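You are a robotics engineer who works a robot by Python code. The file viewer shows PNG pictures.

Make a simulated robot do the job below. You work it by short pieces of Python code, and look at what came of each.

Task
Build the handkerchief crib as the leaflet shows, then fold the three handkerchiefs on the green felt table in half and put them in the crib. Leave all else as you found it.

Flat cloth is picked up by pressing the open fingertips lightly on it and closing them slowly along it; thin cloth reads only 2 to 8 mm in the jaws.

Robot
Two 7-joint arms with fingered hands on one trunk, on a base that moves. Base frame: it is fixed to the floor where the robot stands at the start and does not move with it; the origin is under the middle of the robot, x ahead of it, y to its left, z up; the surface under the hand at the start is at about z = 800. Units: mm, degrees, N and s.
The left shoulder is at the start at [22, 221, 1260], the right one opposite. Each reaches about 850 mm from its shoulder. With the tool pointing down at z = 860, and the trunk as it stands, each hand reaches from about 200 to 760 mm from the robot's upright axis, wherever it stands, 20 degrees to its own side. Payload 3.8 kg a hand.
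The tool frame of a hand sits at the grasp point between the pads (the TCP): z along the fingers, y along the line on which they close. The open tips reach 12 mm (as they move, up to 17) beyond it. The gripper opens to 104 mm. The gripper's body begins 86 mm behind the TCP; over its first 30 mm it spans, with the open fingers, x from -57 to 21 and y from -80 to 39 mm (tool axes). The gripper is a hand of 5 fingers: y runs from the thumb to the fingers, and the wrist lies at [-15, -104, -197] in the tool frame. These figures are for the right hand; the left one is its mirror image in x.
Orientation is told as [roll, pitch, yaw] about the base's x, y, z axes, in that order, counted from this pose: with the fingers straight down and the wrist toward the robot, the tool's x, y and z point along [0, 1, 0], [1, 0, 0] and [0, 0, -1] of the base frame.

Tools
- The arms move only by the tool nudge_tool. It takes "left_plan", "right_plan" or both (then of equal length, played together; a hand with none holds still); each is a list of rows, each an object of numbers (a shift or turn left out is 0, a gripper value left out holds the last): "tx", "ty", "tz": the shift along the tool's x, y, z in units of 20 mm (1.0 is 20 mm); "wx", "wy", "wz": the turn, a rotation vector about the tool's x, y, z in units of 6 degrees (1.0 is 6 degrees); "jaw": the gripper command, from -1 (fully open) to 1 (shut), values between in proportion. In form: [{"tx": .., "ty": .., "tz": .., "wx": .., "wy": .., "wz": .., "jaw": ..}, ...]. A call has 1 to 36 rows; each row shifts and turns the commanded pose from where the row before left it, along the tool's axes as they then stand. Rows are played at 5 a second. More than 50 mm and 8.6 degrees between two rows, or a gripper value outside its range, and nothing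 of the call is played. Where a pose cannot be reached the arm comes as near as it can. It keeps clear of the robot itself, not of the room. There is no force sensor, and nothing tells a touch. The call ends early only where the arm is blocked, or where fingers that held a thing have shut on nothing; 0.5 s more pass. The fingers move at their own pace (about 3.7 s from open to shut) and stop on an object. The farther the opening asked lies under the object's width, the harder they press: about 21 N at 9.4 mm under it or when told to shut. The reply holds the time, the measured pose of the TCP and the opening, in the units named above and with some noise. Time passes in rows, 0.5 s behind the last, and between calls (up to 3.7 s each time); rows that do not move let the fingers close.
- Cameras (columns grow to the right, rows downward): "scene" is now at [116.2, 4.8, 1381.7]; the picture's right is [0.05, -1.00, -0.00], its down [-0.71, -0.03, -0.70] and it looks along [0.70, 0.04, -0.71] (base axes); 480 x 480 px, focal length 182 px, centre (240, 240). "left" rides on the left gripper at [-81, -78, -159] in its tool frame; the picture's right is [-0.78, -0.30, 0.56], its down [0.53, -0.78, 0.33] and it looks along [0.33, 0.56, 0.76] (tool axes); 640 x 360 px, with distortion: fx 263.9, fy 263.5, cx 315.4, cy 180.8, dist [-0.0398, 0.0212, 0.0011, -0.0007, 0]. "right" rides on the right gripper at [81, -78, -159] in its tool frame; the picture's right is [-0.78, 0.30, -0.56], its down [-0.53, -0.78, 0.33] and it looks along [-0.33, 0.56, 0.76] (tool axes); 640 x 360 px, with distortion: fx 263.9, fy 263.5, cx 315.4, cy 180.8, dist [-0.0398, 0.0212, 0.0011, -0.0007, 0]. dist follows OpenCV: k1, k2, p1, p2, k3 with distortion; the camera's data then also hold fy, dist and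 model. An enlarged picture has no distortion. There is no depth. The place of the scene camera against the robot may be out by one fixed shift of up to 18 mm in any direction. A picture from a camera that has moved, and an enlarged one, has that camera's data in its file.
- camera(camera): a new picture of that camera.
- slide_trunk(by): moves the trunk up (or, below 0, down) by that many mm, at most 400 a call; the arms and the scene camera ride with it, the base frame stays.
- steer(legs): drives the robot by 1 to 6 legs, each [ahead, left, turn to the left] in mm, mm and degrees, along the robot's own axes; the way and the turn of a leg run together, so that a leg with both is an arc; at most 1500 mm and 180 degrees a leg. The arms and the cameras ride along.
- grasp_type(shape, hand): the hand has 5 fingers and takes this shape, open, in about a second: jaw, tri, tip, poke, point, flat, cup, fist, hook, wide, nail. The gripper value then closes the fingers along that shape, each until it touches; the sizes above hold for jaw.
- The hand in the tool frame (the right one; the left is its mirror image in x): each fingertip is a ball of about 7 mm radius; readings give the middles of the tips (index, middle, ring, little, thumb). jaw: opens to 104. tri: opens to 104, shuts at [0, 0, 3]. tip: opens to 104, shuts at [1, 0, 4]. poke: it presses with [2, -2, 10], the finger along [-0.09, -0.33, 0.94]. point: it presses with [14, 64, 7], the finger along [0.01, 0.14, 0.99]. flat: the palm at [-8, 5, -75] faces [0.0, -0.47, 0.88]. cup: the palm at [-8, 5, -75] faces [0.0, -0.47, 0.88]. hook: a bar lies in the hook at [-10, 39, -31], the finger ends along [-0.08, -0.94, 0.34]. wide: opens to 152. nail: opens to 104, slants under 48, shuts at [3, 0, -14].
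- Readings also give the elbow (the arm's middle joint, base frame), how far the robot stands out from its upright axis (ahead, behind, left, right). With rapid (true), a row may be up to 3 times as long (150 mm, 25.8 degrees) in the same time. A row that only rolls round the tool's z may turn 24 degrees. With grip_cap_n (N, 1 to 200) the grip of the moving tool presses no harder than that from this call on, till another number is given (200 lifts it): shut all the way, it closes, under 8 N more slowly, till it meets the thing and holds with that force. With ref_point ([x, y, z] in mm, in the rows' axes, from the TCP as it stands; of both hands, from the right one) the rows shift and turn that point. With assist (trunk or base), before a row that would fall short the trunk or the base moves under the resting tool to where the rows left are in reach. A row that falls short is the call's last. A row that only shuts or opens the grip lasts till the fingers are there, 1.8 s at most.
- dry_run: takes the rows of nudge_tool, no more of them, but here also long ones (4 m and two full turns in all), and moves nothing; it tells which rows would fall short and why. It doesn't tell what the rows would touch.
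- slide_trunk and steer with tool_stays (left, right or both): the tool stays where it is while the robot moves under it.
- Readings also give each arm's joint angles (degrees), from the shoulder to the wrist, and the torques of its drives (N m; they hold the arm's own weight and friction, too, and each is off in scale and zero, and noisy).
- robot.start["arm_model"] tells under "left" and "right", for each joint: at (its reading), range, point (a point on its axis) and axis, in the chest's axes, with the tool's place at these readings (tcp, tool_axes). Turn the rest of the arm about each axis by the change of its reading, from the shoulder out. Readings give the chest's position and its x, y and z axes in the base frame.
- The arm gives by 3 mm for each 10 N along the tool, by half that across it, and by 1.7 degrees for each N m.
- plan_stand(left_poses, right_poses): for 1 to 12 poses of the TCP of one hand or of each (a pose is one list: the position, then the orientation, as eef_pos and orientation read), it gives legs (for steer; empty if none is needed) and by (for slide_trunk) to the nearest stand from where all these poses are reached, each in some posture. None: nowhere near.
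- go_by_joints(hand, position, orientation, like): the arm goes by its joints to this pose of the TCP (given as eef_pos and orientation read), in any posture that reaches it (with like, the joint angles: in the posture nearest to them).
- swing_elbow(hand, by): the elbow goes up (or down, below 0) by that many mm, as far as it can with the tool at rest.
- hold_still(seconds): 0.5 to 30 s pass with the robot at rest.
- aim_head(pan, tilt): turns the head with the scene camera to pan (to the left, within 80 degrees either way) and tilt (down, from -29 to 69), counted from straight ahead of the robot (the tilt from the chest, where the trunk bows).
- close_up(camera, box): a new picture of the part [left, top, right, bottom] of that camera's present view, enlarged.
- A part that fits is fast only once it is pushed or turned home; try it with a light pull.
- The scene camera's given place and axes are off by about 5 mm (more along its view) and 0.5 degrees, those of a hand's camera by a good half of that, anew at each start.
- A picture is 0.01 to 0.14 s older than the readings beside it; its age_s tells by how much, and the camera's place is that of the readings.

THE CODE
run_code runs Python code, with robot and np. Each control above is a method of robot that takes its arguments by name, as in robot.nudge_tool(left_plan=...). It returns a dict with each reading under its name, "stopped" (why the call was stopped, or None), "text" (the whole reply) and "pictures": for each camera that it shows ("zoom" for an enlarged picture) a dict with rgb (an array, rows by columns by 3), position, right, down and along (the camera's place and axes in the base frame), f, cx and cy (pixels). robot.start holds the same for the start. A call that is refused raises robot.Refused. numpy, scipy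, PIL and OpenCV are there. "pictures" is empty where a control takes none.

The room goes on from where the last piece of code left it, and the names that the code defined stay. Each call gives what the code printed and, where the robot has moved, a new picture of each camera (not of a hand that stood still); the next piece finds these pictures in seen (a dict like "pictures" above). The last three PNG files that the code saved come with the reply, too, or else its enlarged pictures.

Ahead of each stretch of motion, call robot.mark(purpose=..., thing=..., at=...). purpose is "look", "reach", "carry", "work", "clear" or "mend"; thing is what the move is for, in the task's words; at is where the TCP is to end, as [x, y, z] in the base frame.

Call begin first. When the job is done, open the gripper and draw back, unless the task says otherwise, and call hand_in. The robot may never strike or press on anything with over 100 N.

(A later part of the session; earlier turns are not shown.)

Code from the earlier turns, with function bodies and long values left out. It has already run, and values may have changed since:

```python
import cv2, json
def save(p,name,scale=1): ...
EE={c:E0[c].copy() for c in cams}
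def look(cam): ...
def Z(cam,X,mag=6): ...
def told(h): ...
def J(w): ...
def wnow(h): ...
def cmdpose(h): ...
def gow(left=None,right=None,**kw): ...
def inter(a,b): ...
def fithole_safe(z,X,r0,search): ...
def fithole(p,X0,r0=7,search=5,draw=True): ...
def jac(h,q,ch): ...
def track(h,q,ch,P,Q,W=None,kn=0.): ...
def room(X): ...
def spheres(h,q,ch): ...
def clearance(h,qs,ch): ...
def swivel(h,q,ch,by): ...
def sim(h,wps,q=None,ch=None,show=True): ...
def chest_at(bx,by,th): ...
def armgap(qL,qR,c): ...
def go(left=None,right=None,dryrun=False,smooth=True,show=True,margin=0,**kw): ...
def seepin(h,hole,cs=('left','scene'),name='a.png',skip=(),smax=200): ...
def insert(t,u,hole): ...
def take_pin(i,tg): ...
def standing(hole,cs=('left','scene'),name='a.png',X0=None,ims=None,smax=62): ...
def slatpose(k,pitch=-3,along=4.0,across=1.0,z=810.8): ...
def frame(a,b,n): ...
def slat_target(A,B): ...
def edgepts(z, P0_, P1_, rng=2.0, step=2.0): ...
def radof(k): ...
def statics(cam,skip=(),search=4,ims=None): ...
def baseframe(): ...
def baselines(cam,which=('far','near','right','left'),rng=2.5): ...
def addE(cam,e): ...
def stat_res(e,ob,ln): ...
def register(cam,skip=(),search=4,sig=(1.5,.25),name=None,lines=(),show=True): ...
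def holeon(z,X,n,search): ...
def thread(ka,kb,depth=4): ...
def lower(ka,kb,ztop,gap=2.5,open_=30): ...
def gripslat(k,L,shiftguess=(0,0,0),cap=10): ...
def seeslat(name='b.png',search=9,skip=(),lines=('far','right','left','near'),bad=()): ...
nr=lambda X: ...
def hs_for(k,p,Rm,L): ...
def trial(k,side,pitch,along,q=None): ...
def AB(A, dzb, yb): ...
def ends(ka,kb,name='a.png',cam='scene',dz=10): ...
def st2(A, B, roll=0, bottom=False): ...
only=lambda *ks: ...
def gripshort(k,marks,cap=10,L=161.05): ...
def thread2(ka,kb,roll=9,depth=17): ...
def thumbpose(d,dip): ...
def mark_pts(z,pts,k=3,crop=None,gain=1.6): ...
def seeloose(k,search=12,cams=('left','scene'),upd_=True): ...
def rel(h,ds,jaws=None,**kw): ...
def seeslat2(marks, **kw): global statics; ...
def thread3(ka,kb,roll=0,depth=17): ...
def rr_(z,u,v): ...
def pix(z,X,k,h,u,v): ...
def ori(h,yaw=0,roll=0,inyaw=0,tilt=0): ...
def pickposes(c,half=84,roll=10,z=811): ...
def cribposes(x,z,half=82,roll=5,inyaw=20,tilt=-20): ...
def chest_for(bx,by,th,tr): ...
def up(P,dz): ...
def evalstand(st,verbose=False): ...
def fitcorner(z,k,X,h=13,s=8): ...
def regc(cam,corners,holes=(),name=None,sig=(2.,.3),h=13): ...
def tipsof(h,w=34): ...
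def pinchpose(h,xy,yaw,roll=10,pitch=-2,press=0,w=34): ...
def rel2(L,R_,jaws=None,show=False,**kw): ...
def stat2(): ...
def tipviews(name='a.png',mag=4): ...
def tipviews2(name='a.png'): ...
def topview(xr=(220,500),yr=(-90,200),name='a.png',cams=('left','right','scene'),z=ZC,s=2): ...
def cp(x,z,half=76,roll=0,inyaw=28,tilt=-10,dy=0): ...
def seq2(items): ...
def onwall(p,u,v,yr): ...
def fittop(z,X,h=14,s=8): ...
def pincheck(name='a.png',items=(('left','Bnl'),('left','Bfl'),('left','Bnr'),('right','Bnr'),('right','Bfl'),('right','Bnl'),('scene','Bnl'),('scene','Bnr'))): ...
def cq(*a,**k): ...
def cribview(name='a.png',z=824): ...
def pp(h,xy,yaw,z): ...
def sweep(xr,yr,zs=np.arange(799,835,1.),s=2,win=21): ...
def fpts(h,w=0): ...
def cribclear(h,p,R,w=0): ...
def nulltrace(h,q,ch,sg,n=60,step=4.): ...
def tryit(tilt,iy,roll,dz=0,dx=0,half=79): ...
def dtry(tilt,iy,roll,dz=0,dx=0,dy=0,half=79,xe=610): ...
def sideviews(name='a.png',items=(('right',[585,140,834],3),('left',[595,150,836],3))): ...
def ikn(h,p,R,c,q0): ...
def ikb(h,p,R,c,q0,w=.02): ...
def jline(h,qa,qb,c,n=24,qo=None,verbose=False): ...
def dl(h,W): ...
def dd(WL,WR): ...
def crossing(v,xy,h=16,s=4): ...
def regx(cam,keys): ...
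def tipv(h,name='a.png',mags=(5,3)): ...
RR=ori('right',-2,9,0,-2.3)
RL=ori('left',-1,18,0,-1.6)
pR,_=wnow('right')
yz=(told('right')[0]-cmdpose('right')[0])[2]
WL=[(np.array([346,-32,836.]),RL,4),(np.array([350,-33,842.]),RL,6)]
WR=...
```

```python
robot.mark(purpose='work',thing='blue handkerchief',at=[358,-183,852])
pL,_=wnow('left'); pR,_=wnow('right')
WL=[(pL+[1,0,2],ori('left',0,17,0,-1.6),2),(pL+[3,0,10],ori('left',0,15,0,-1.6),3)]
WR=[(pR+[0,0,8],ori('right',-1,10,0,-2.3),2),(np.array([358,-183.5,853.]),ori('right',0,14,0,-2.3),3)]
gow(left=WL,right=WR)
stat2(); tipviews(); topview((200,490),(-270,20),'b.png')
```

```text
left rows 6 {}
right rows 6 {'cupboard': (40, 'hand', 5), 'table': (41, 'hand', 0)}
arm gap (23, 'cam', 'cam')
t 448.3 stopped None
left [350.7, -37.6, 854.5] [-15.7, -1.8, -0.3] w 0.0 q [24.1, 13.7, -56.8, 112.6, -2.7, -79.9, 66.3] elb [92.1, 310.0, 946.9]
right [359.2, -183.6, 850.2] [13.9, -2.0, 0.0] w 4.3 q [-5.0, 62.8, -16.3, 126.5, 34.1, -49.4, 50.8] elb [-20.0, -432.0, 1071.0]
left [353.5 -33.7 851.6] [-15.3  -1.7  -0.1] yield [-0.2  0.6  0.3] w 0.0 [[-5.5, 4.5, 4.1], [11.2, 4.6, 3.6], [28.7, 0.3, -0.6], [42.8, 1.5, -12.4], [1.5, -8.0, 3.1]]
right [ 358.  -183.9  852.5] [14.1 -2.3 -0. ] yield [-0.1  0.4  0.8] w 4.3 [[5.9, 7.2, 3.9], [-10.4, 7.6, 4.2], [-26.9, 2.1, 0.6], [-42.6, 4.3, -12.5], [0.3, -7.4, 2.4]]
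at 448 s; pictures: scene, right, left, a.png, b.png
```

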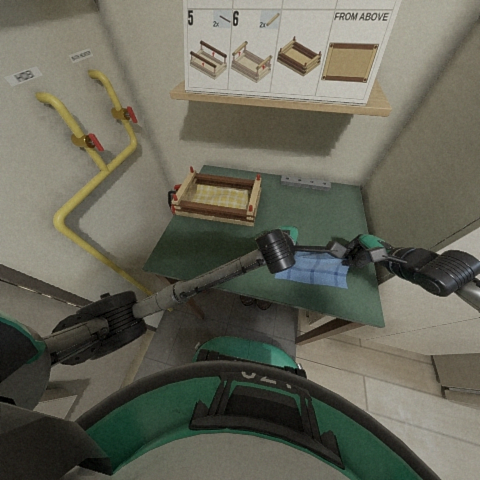

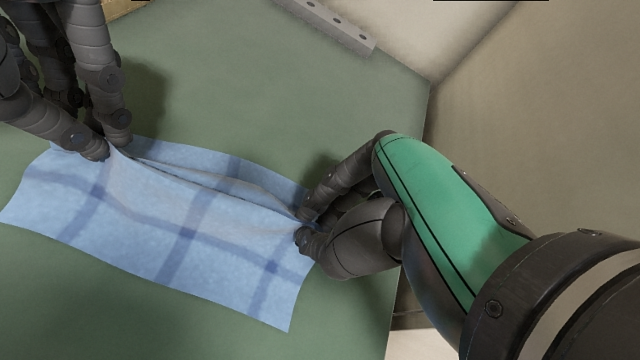

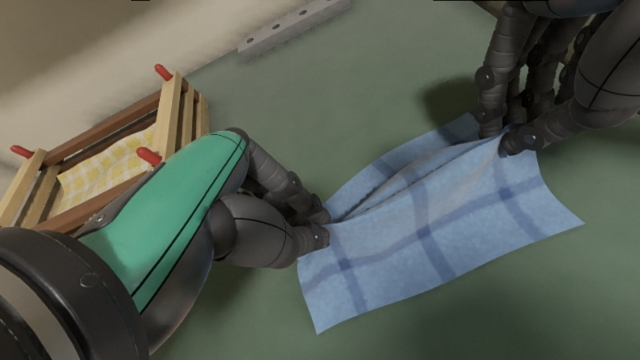

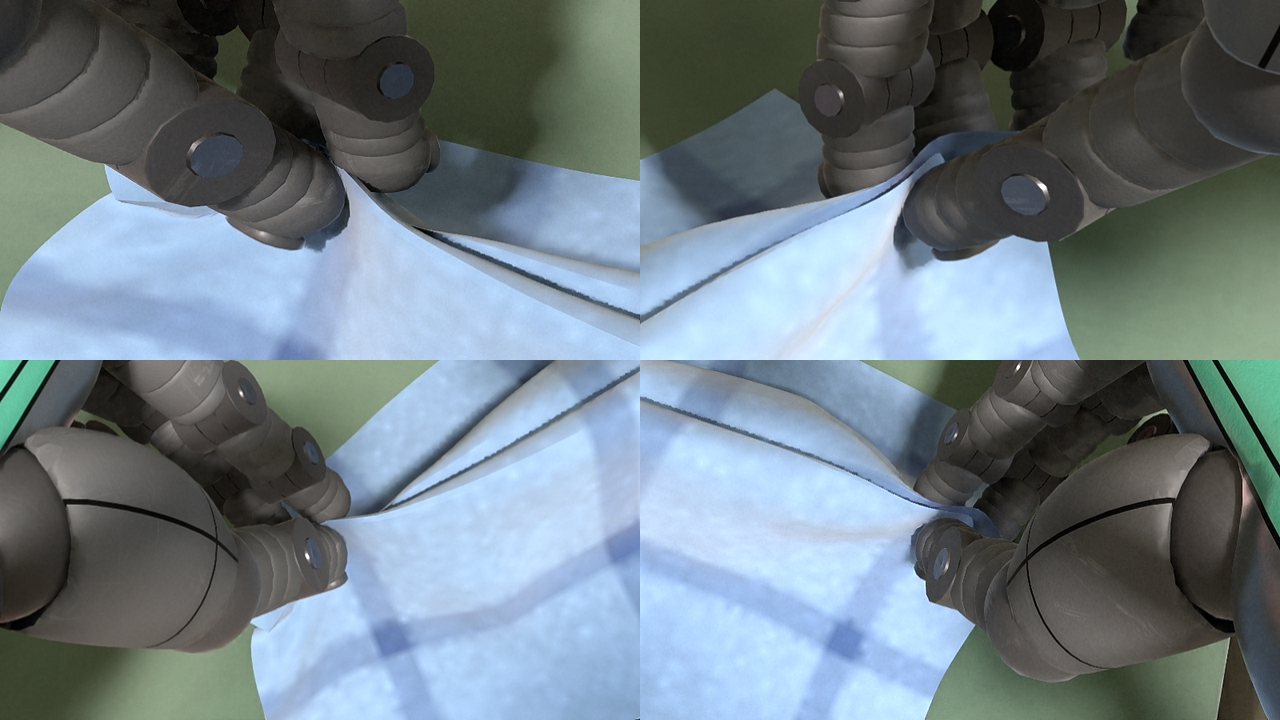

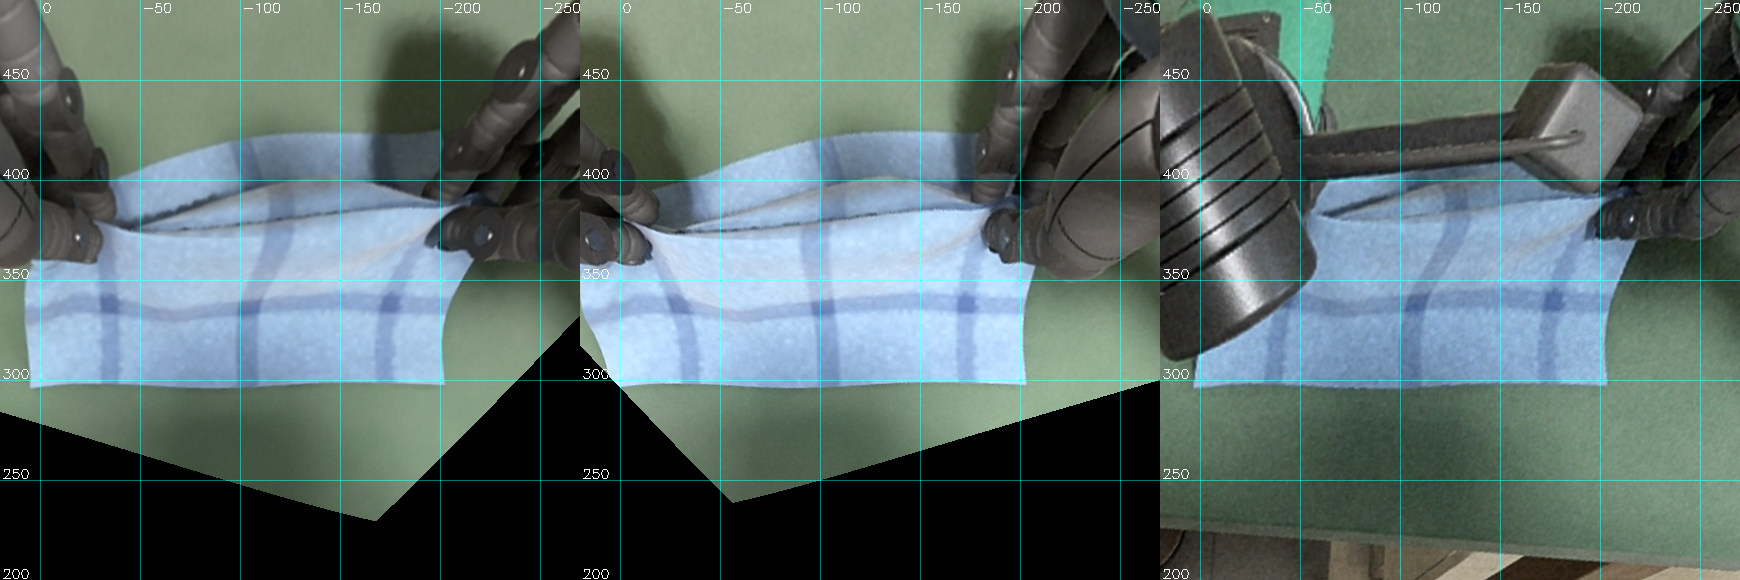

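```python
def lift_(z,y0,x,roll,iy,tl): return {h:(np.array([x,y0+s*75,z+(1.5 if h=='right' else 0)]),ori(h,-1,roll,iy,tl)) for h,s in(('left',1),('right',-1))}
items=[(lift_(905,-100,358,14,0,-2),3),(lift_(922,-20,365,13,5,-3),3),(cp(390,925,75,9,14,-5,-75),6),(cp(432,912,75,2,27,-8,-6),4),(cp(520,893,75,-1,33,-10,-6),6)]
W=seq2(items); gow(**W,dryrun=True)
W2=seq2(items+[(cq(562,879,75,-2,34,-11,-6),3),(cq(590,867,75,-2,34,-13,-6),3),(cq(606,859,75,-2,34,-13,-6),3)]); gow(**W2,dryrun=True)
P=cp(606,859,75,-2,34,-13,-6); print([cribclear(h,*P[h],w=w) for h in P for w in(0,20)])
```

```text
left rows 23 {'leftwall': (47, 'elbow', 15)}
right rows 23 {'cupboard': (41, 'hand', 0)}
arm gap (22, 'cam', 'cam')
every row is in reach
left fingertips at the last pose, as now bent (base frame): [[521.0, 291.0, 892.0], [530.0, 305.0, 895.0], [535.0, 322.0, 900.0], [543.0, 333.0, 914.0], [514.0, 304.0, 892.0]]
right fingertips at the last pose, as now bent (base frame): [[522.0, 161.0, 887.0], [531.0, 146.0, 889.0], [534.0, 130.0, 894.0], [542.0, 118.0, 908.0], [513.0, 148.0, 888.0]]
left rows 32 {'leftwall': (47, 'elbow', 15)}
right rows 32 {'cupboard': (41, 'hand', 0)}
arm gap (22, 'cam', 'cam')
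every row is in reach
left fingertips at the last pose, as now bent (base frame): [[604.0, 289.0, 858.0], [614.0, 302.0, 862.0], [619.0, 319.0, 868.0], [626.0, 330.0, 882.0], [598.0, 302.0, 858.0]]
right fingertips at the last pose, as now bent (base frame): [[607.0, 160.0, 853.0], [616.0, 146.0, 856.0], [619.0, 130.0, 862.0], [626.0, 118.0, 876.0], [598.0, 148.0, 854.0]]
[{'L': (13.6, 0), 'far': (19.1, 1)}, {'far': (12.2, 1), 'L': (19.5, 4)}, {'R': (4.5, 0), 'Bfr': (18.4, 0)}, {'R': (9.8, 0), 'far': (12.7, 1)}]
at 448 s; pictures: scene
```

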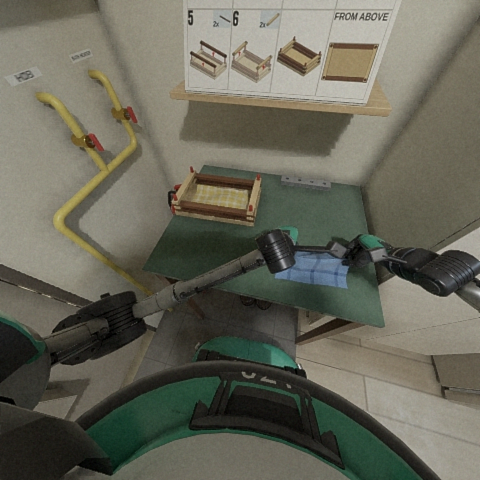

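```python
EE['left']=np.array([3.45,1.73,-.39,.17,.13,.18]); EE['right']=np.array([-1.89,0,.41,.33,-.25,-.14])
OFF={'left':np.array([0.6,-1.4,0]),'right':np.array([-1.2,3.0,0])}
pL,_=wnow('left'); pR,_=wnow('right'); print(pL,pR)
def lift2(dz,dy,x,roll,iy,tl): return {h:(np.array([x,p[1]+dy,p[2]+dz]),ori(h,-1,roll,iy,tl)) for h,p in(('left',pL),('right',pR))}
items=[(lift2(53,8,358,14,0,-2),3),(lift2(70,88,365,13,5,-3),3),(cq(390,925,74.5,9,14,-5,-75),6),(cq(432,912,74.5,2,27,-8,-6),4),(cq(520,893,74.5,-1,33,-10,-6),6)]
robot.mark(purpose='carry',thing='blue handkerchief',at=[520,300,893])
gow(**seq2(items))
stat2(); pincheck('a.png'); cribview('b.png',z=858)
```

```text
[353.78 -35.18 853.96] [ 358.14 -183.22  850.65]
left rows 23 {'leftwall': (47, 'elbow', 15)}
right rows 23 {'cupboard': (41, 'hand', 0)}
arm gap (21, 'cam', 'cam')
t 453.4 stopped None
left [519.4, 297.7, 894.3] [6.4, -8.5, -35.4] w 0.0 q [32.7, 49.6, -30.1, 95.3, 59.7, -51.5, -14.5] elb [97.2, 478.1, 1050.1]
right [516.8, 155.7, 893.6] [-6.7, -7.9, 31.2] w 0.0 q [53.3, 3.1, -59.7, 76.9, 16.9, -63.5, 27.9] elb [207.1, -167.9, 1033.1]
left [522.2 300.7 893.7] [  6.5  -8.3 -35.2] yield [-0.7  0.2 -0.6] w 0.0 [[-7.9, 3.7, 4.7], [11.4, 4.1, 4.3], [28.7, 0.3, -0.6], [42.8, 1.5, -12.4], [0.5, -7.5, 3.8]]
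right [516.2 154.9 893.3] [-6.5 -8.3 31. ] yield [ 0.   0.2 -0.7] w 0.0 [[6.6, 6.2, 4.7], [-10.9, 5.9, 3.2], [-27.0, 0.4, 0.3], [-42.2, 3.0, -11.8], [0.3, -7.4, 2.4]]
at 454 s; pictures: scene, right, left, a.png, b.png
```

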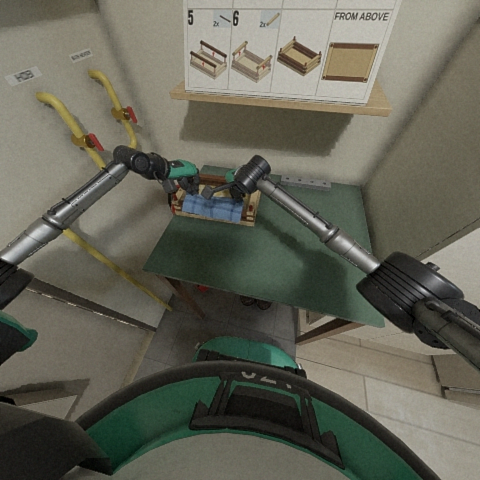

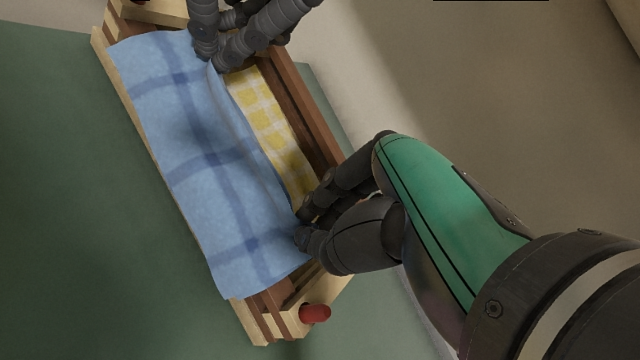

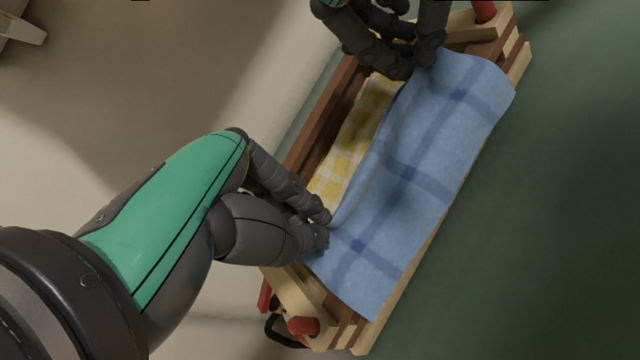

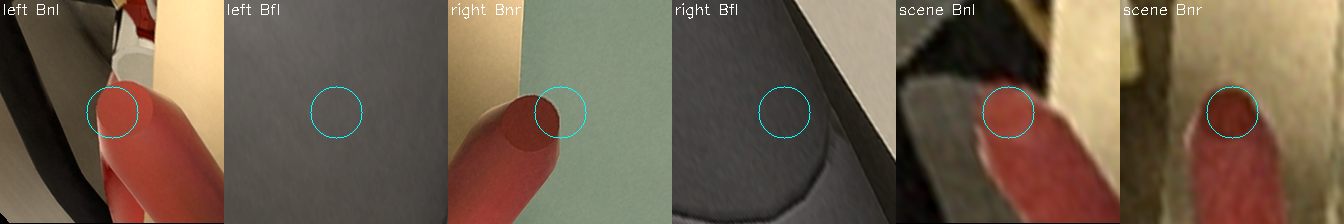

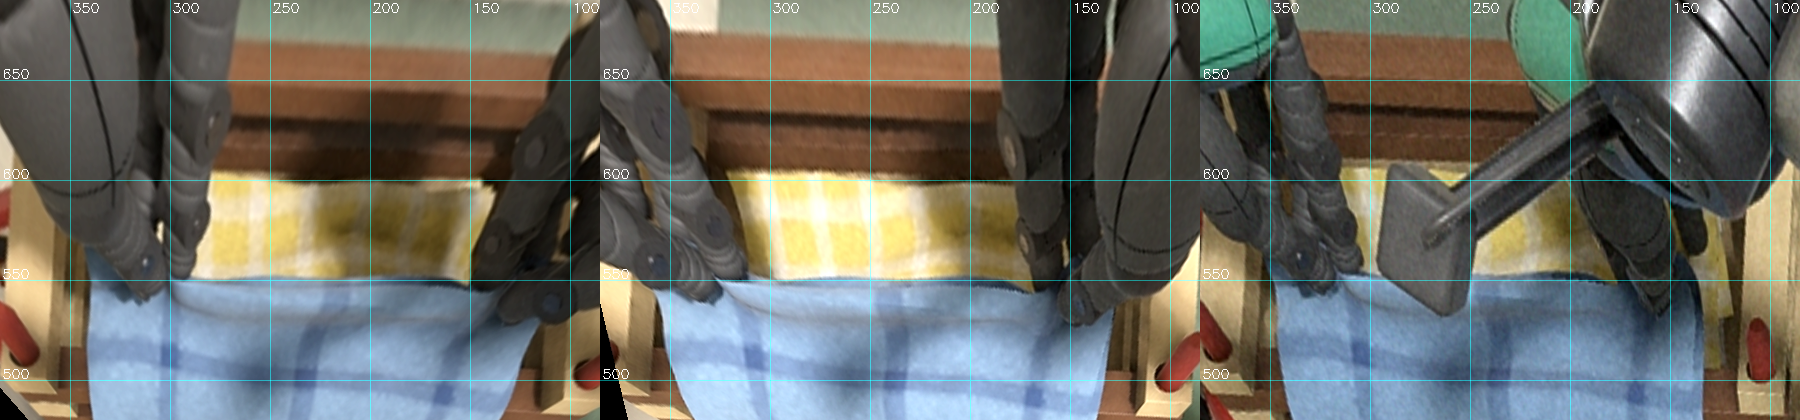

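```python
robot.mark(purpose='carry',thing='blue handkerchief',at=[604,297,858])
gow(**seq2([(cq(562,879,75,-2,34,-11,-6),3),(cq(589,867,75,-2,34,-13,-6),3),(cq(604,858,75,-2,34,-13,-6),3)]))
stat2(); cribview('b.png',z=834)
ims=[]
for cam,X,m in(('right',[560,135,833],3.5),('left',[560,135,833],4),('left',[560,335,833],3),('right',[560,335,833],4)):
    look(cam); z=Z(cam,np.array(X,float),m); ims.append(cv2.resize(np.clip(z['rgb']*1.6,0,255).astype(np.uint8),(800,450)))
save(np.vstack([np.hstack(ims[:2]),np.hstack(ims[2:])]),'a.png',1)
```

```text
left rows 10 {}
right rows 10 {}
arm gap (44, 'cam', 'cam')
t 456.7 stopped None
left [605.1, 295.2, 859.0] [9.5, -10.8, -37.5] w 0.0 q [44.7, 35.4, -34.5, 69.1, 61.7, -45.6, -32.3] elb [159.0, 421.1, 1040.0]
right [600.9, 152.9, 859.3] [-9.5, -10.3, 32.9] w 0.0 q [66.2, -4.4, -71.3, 46.0, 28.6, -42.1, 25.1] elb [235.9, -128.1, 1084.1]
left [608.2 298.  858.2] [  9.5 -10.6 -37.3] yield [ 0.4  0.5 -0.1] w 0.0 [[-7.9, 3.7, 4.7], [11.4, 4.1, 4.3], [28.7, 0.3, -0.6], [42.8, 1.5, -12.4], [0.5, -7.5, 3.8]]
right [599.6 152.6 859.8] [ -9.3 -10.6  32.7] yield [-0.  -0.3 -0.5] w 0.0 [[7.4, 5.3, 5.0], [-10.6, 3.4, 3.9], [-27.0, 0.4, 0.3], [-42.8, 1.8, -11.5], [0.0, -7.9, 3.1]]
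at 457 s; pictures: scene, right, left, b.png, a.png
```

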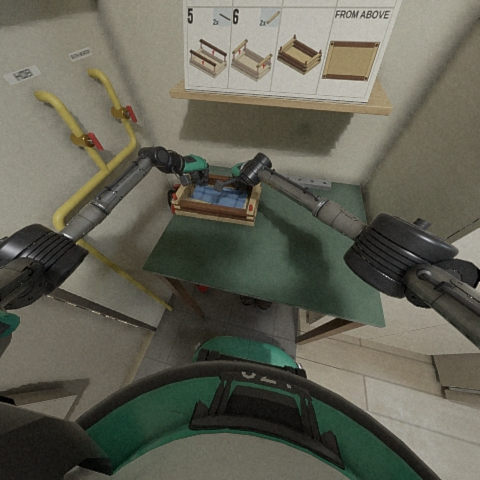

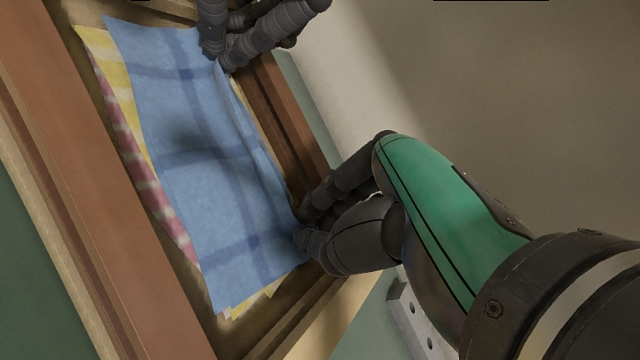

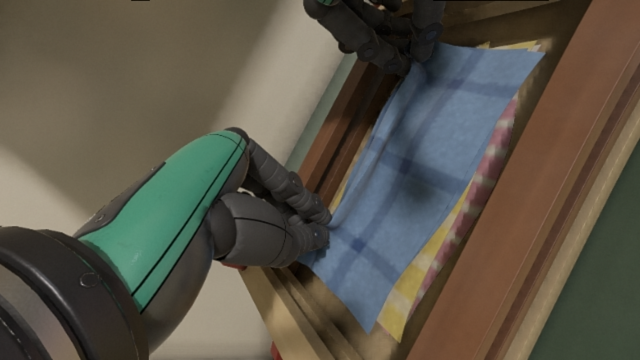

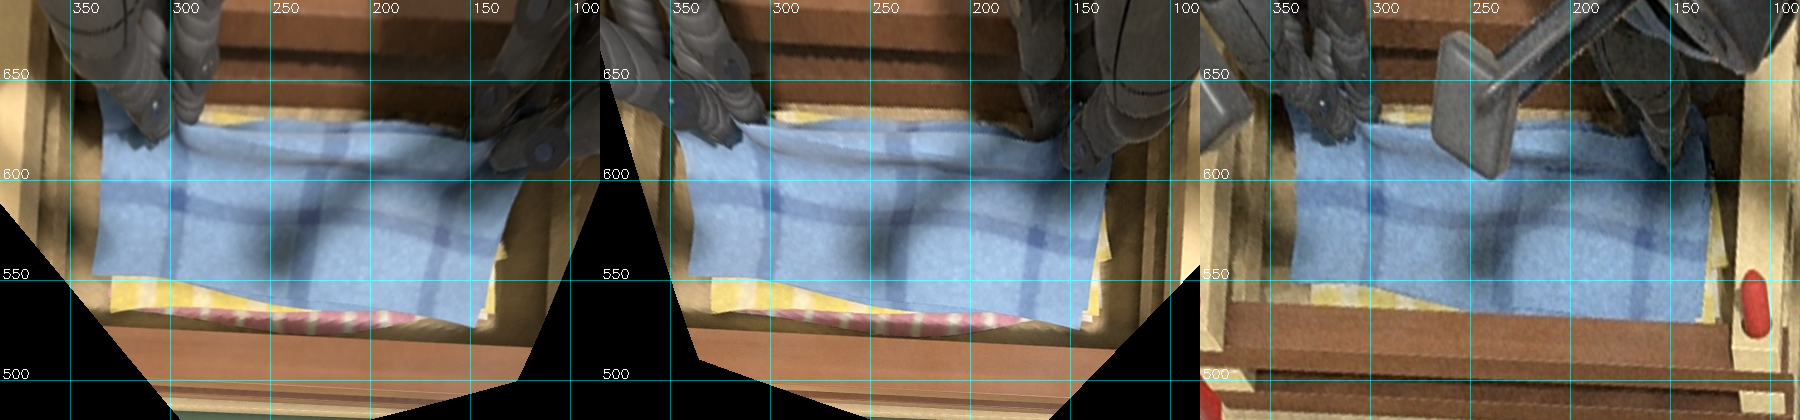

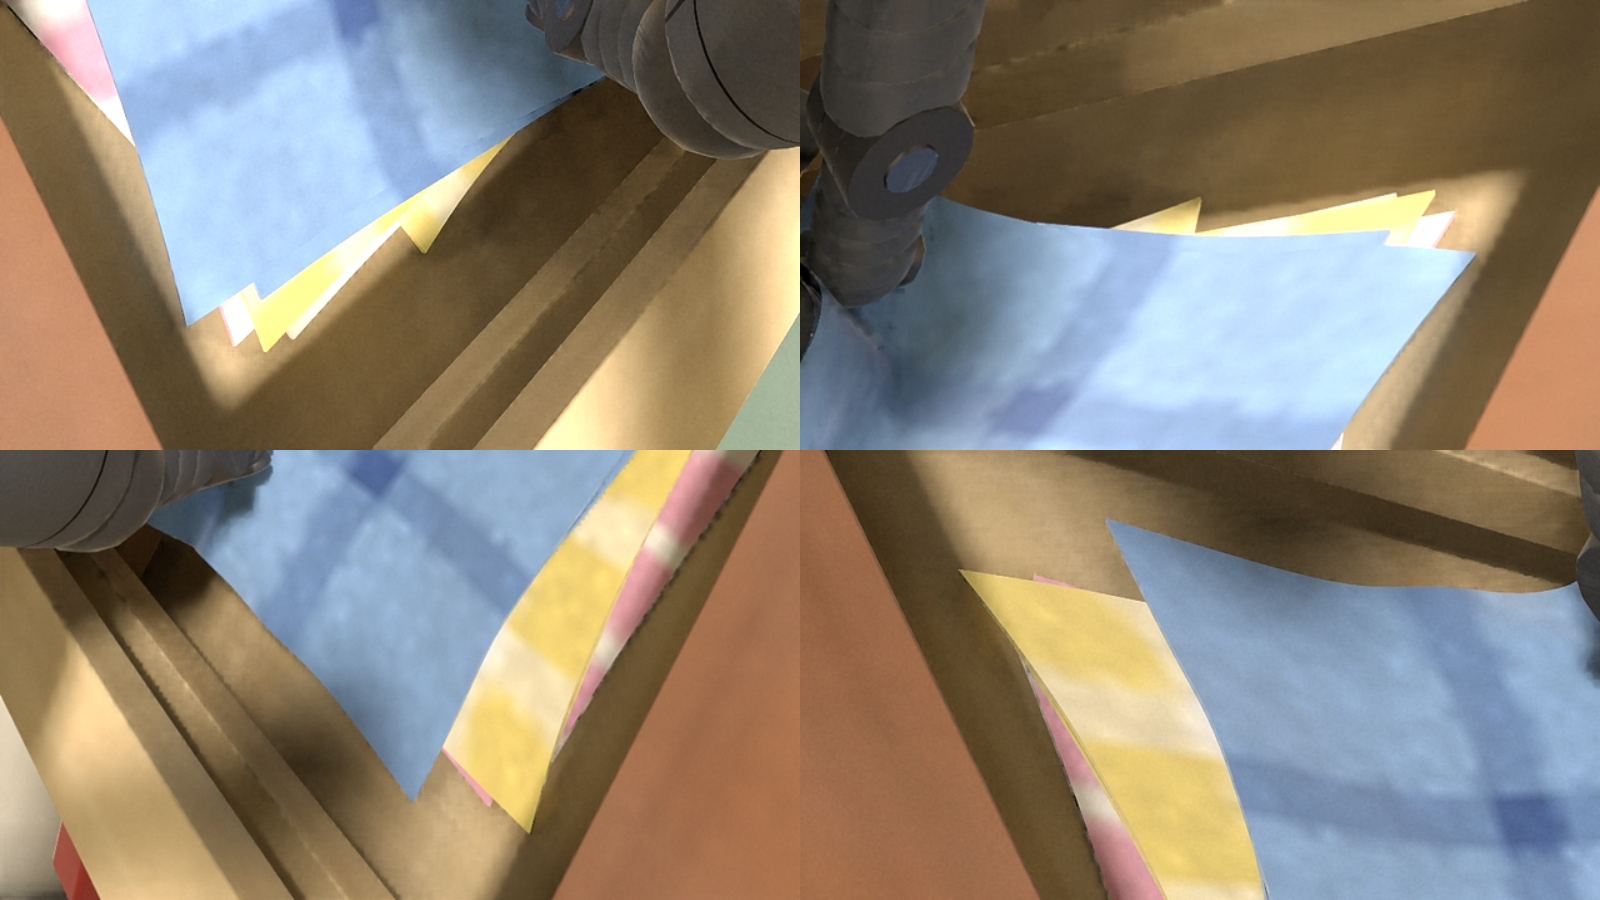

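```python
robot.mark(purpose='clear',thing='blue handkerchief',at=[585,298,925])
S=[(0,0,0),(0,0,0),(0,0,6),(-2,0,14),(-6,0,22),(-12,0,22)]
rel2(S,S,jaws=[J(20)]+[None]*5)
stat2(); cribview('b.png',z=836); pincheck('c.png')
ims=[]
for cam,X,m in(('right',[590,140,838],3),('left',[590,140,838],3.5),('left',[590,330,838],3),('right',[590,330,838],3.5)):
    look(cam); z=Z(cam,np.array(X,float),m); ims.append(cv2.resize(np.clip(z['rgb']*1.3,0,255).astype(np.uint8),(800,450)))
save(np.vstack([np.hstack(ims[:2]),np.hstack(ims[2:])]),'a.png',1)
```

```text
left [587.2 298.5 922.5] [  9.6 -10.5 -37.3] yield [-0.2  0.5 -0.5] w 19.5 [[-6.2, 17.5, 4.6], [10.1, 16.9, 4.1], [28.0, 18.2, -0.1], [42.7, 19.1, -11.8], [0.1, -17.5, 3.1]]
right [579.4 151.5 923.9] [ -9.4 -10.7  32.7] yield [ 0.3 -1.4  0.4] w 20.3 [[5.6, 17.3, 3.9], [-11.3, 16.7, 3.3], [-27.9, 18.2, -0.3], [-42.9, 19.0, -11.8], [-0.5, -18.1, 2.5]]
at 459 s; pictures: scene, right, left, b.png, c.png, a.png
```

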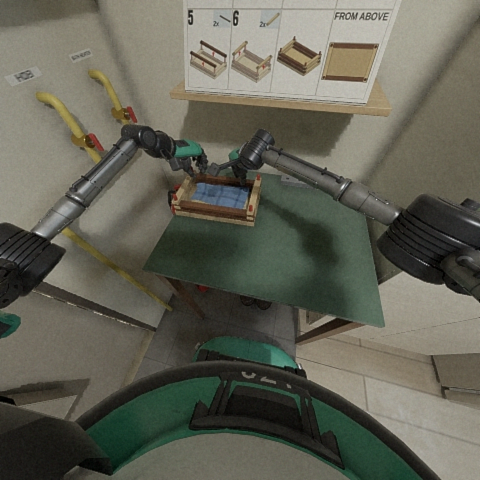

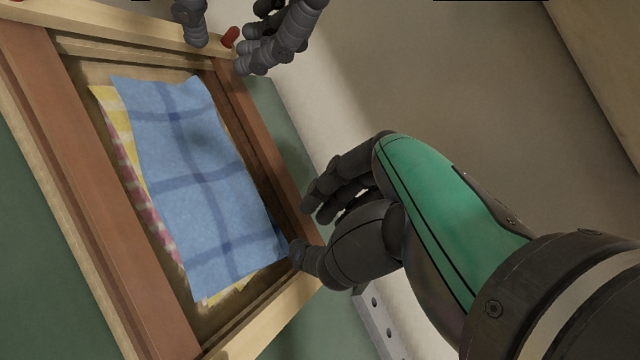

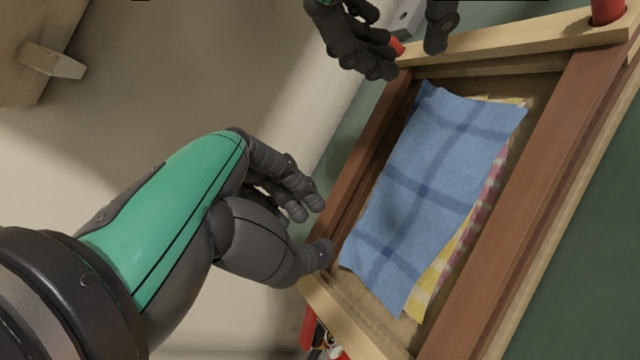

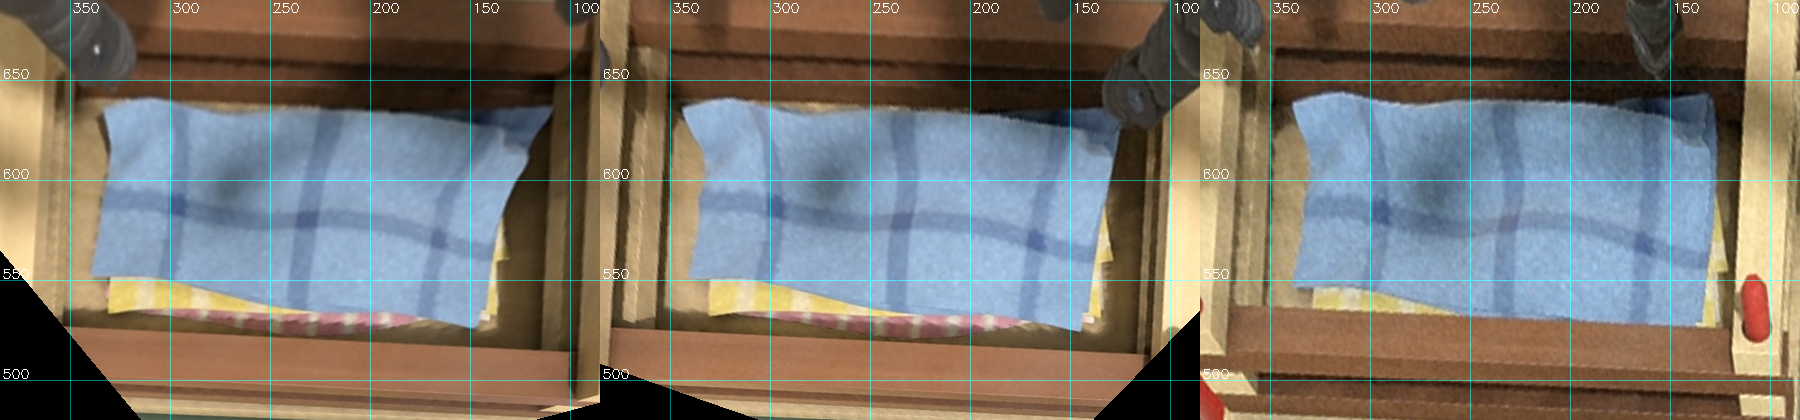

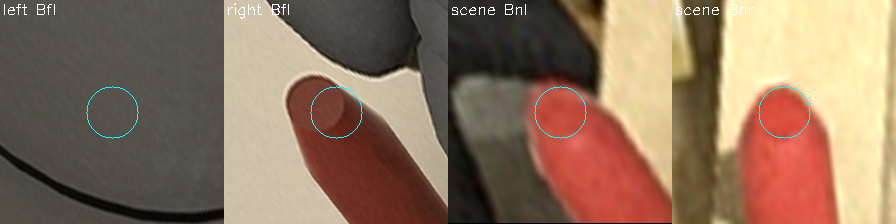

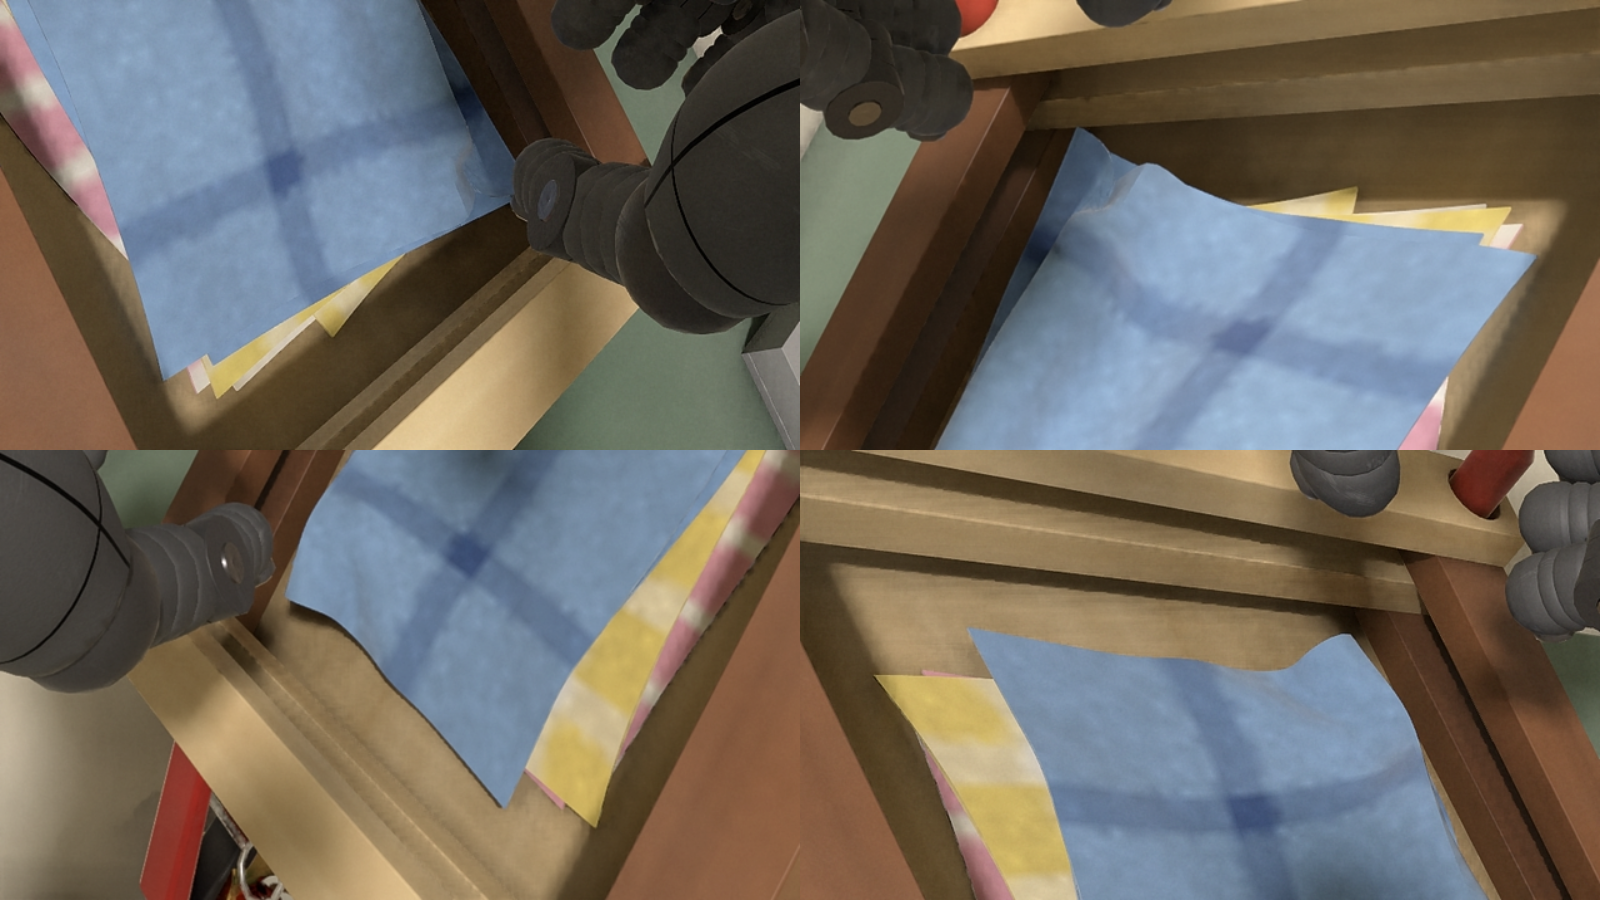

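```python
robot.mark(purpose='clear',thing='handkerchief crib',at=[420,290,965])
WL=[(np.array([545,297,950.]),None,2),(np.array([420,290,965.]),ori('left',-2,3,22,-8),5,-1)]
WR=[(np.array([540,140,950.]),None,2),(np.array([420,40,965.]),ori('right',-2,3,22,-8),5,-1)]
gow(left=WL,right=WR)
stat2()
z=Z('scene',[580,231,850],4); save(np.clip(z['rgb']*1.4,0,255).astype(np.uint8),'a.png',2)
```

```text
left rows 8 {'leftwall': (39, 'elbow', 7)}
right rows 8 {'cupboard': (47, 'elbow', 4)}
arm gap (47, 'cam', 'cam')
t 461.1 stopped None
left [417.7, 287.0, 965.2] [-0.2, -7.8, -24.6] w 97.1 q [16.6, 68.9, -16.9, 124.0, 59.1, -54.8, 16.6] elb [31.9, 534.9, 1109.2]
right [420.7, 41.3, 963.6] [-0.2, -7.2, 20.5] w 98.3 q [64.7, 35.7, -71.8, 118.0, 32.1, -75.4, 56.8] elb [200.0, -325.0, 1096.0]
left [420.2 289.8 964.6] [ -0.1  -7.6 -24.5] yield [ 0.1  0.2 -0.3] w 97.1 [[-5.7, 57.5, 2.8], [10.6, 59.7, 3.9], [28.0, 59.1, 0.9], [43.2, 54.1, -16.7], [0.5, -58.0, 1.0]]
right [419.6  41.  964.6] [-0.  -7.4 20.4] yield [-0.2 -0.8  0.3] w 98.3 [[6.7, 58.2, 3.2], [-11.3, 58.7, 3.5], [-28.0, 59.1, 0.6], [-43.0, 56.2, -19.2], [-0.1, -60.2, 1.4]]
at 463 s; pictures: scene, right, left, a.png
```

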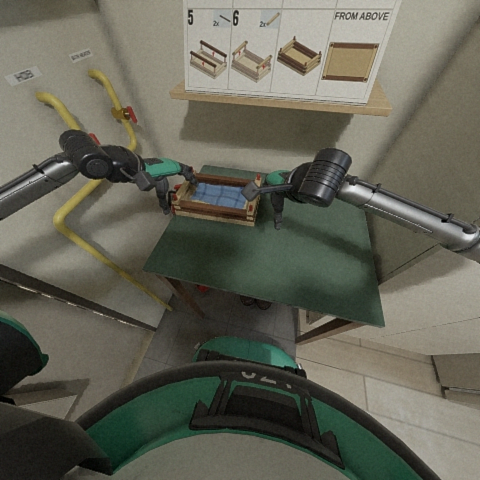

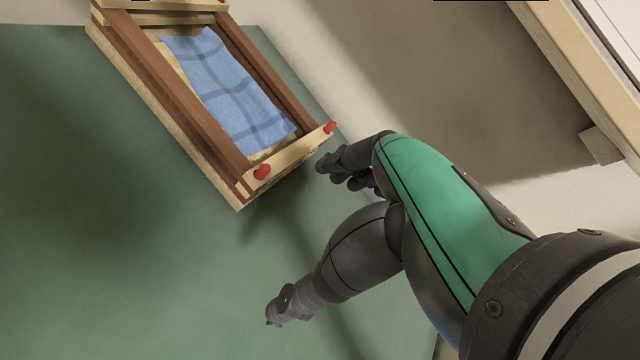

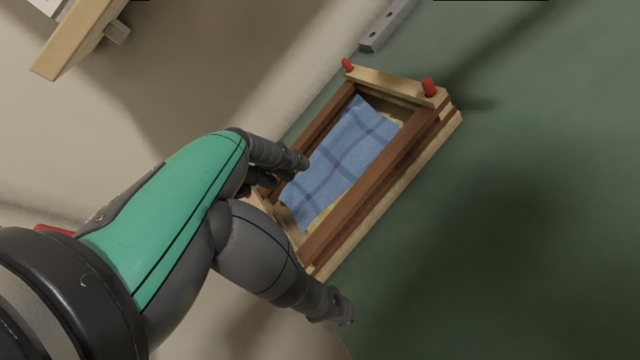

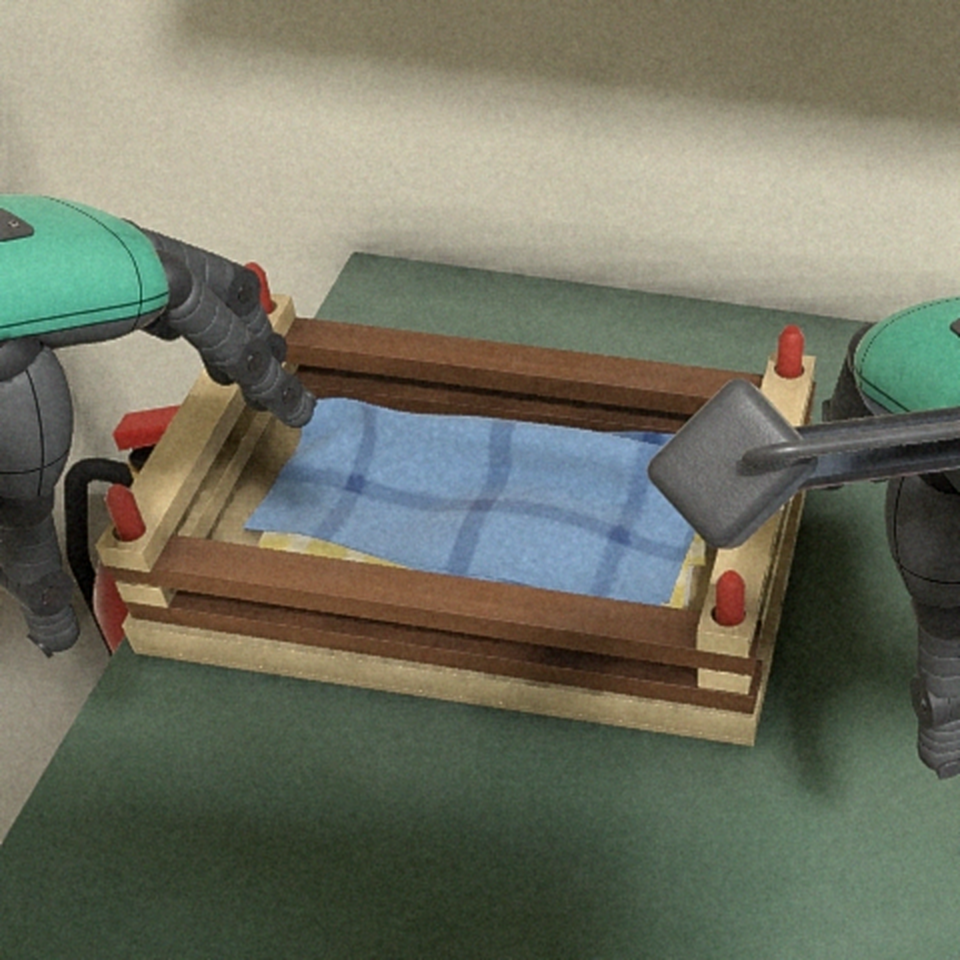

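```python
a=robot.start['pictures']['scene']['rgb']; b=look('scene')['rgb']
save(np.clip(np.hstack([a,b])*1.3,0,255).astype(np.uint8),'a.png',2)
print([cribclear(h,*wnow(h),w=100) for h in('left','right')])
```

```text
[{'Bnl': (98.6, 1), 'near': (103.6, 2)}, {'Bnr': (77.3, 3), 'R': (94.5, 3)}]
at 467 s; pictures: a.png
```

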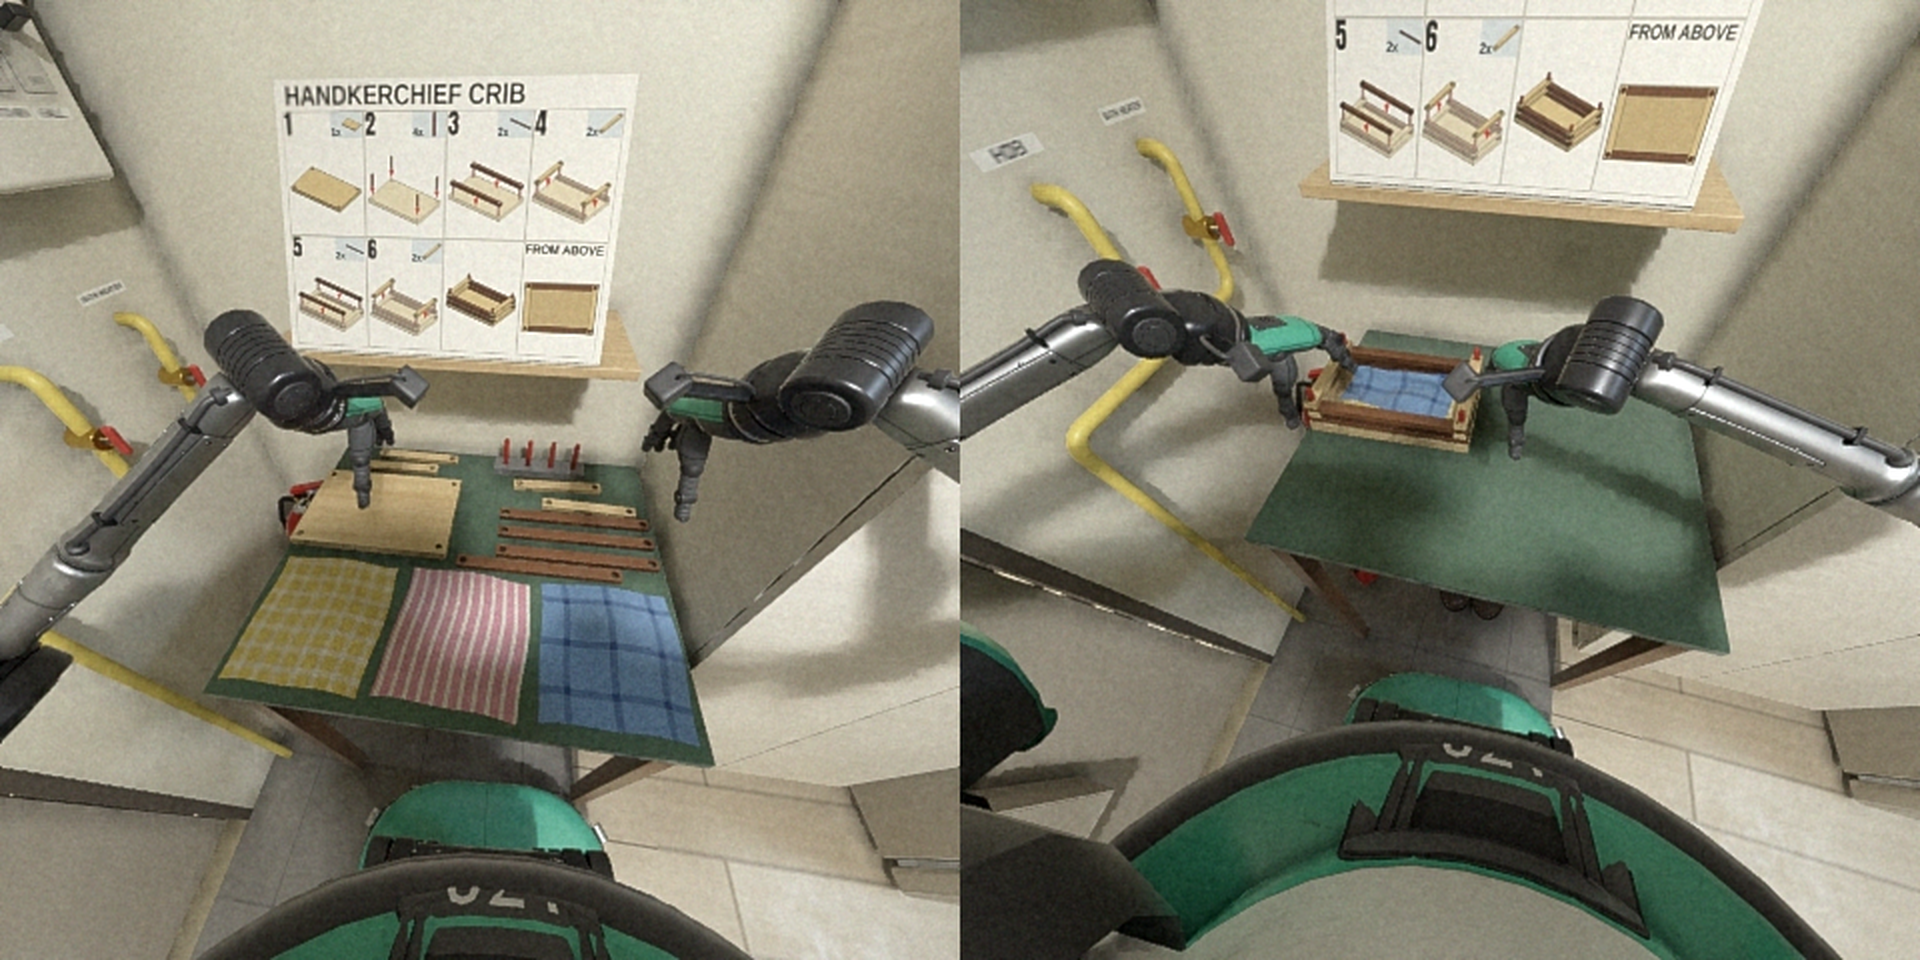

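Request:
hand_in()

```text
Handed in.
```

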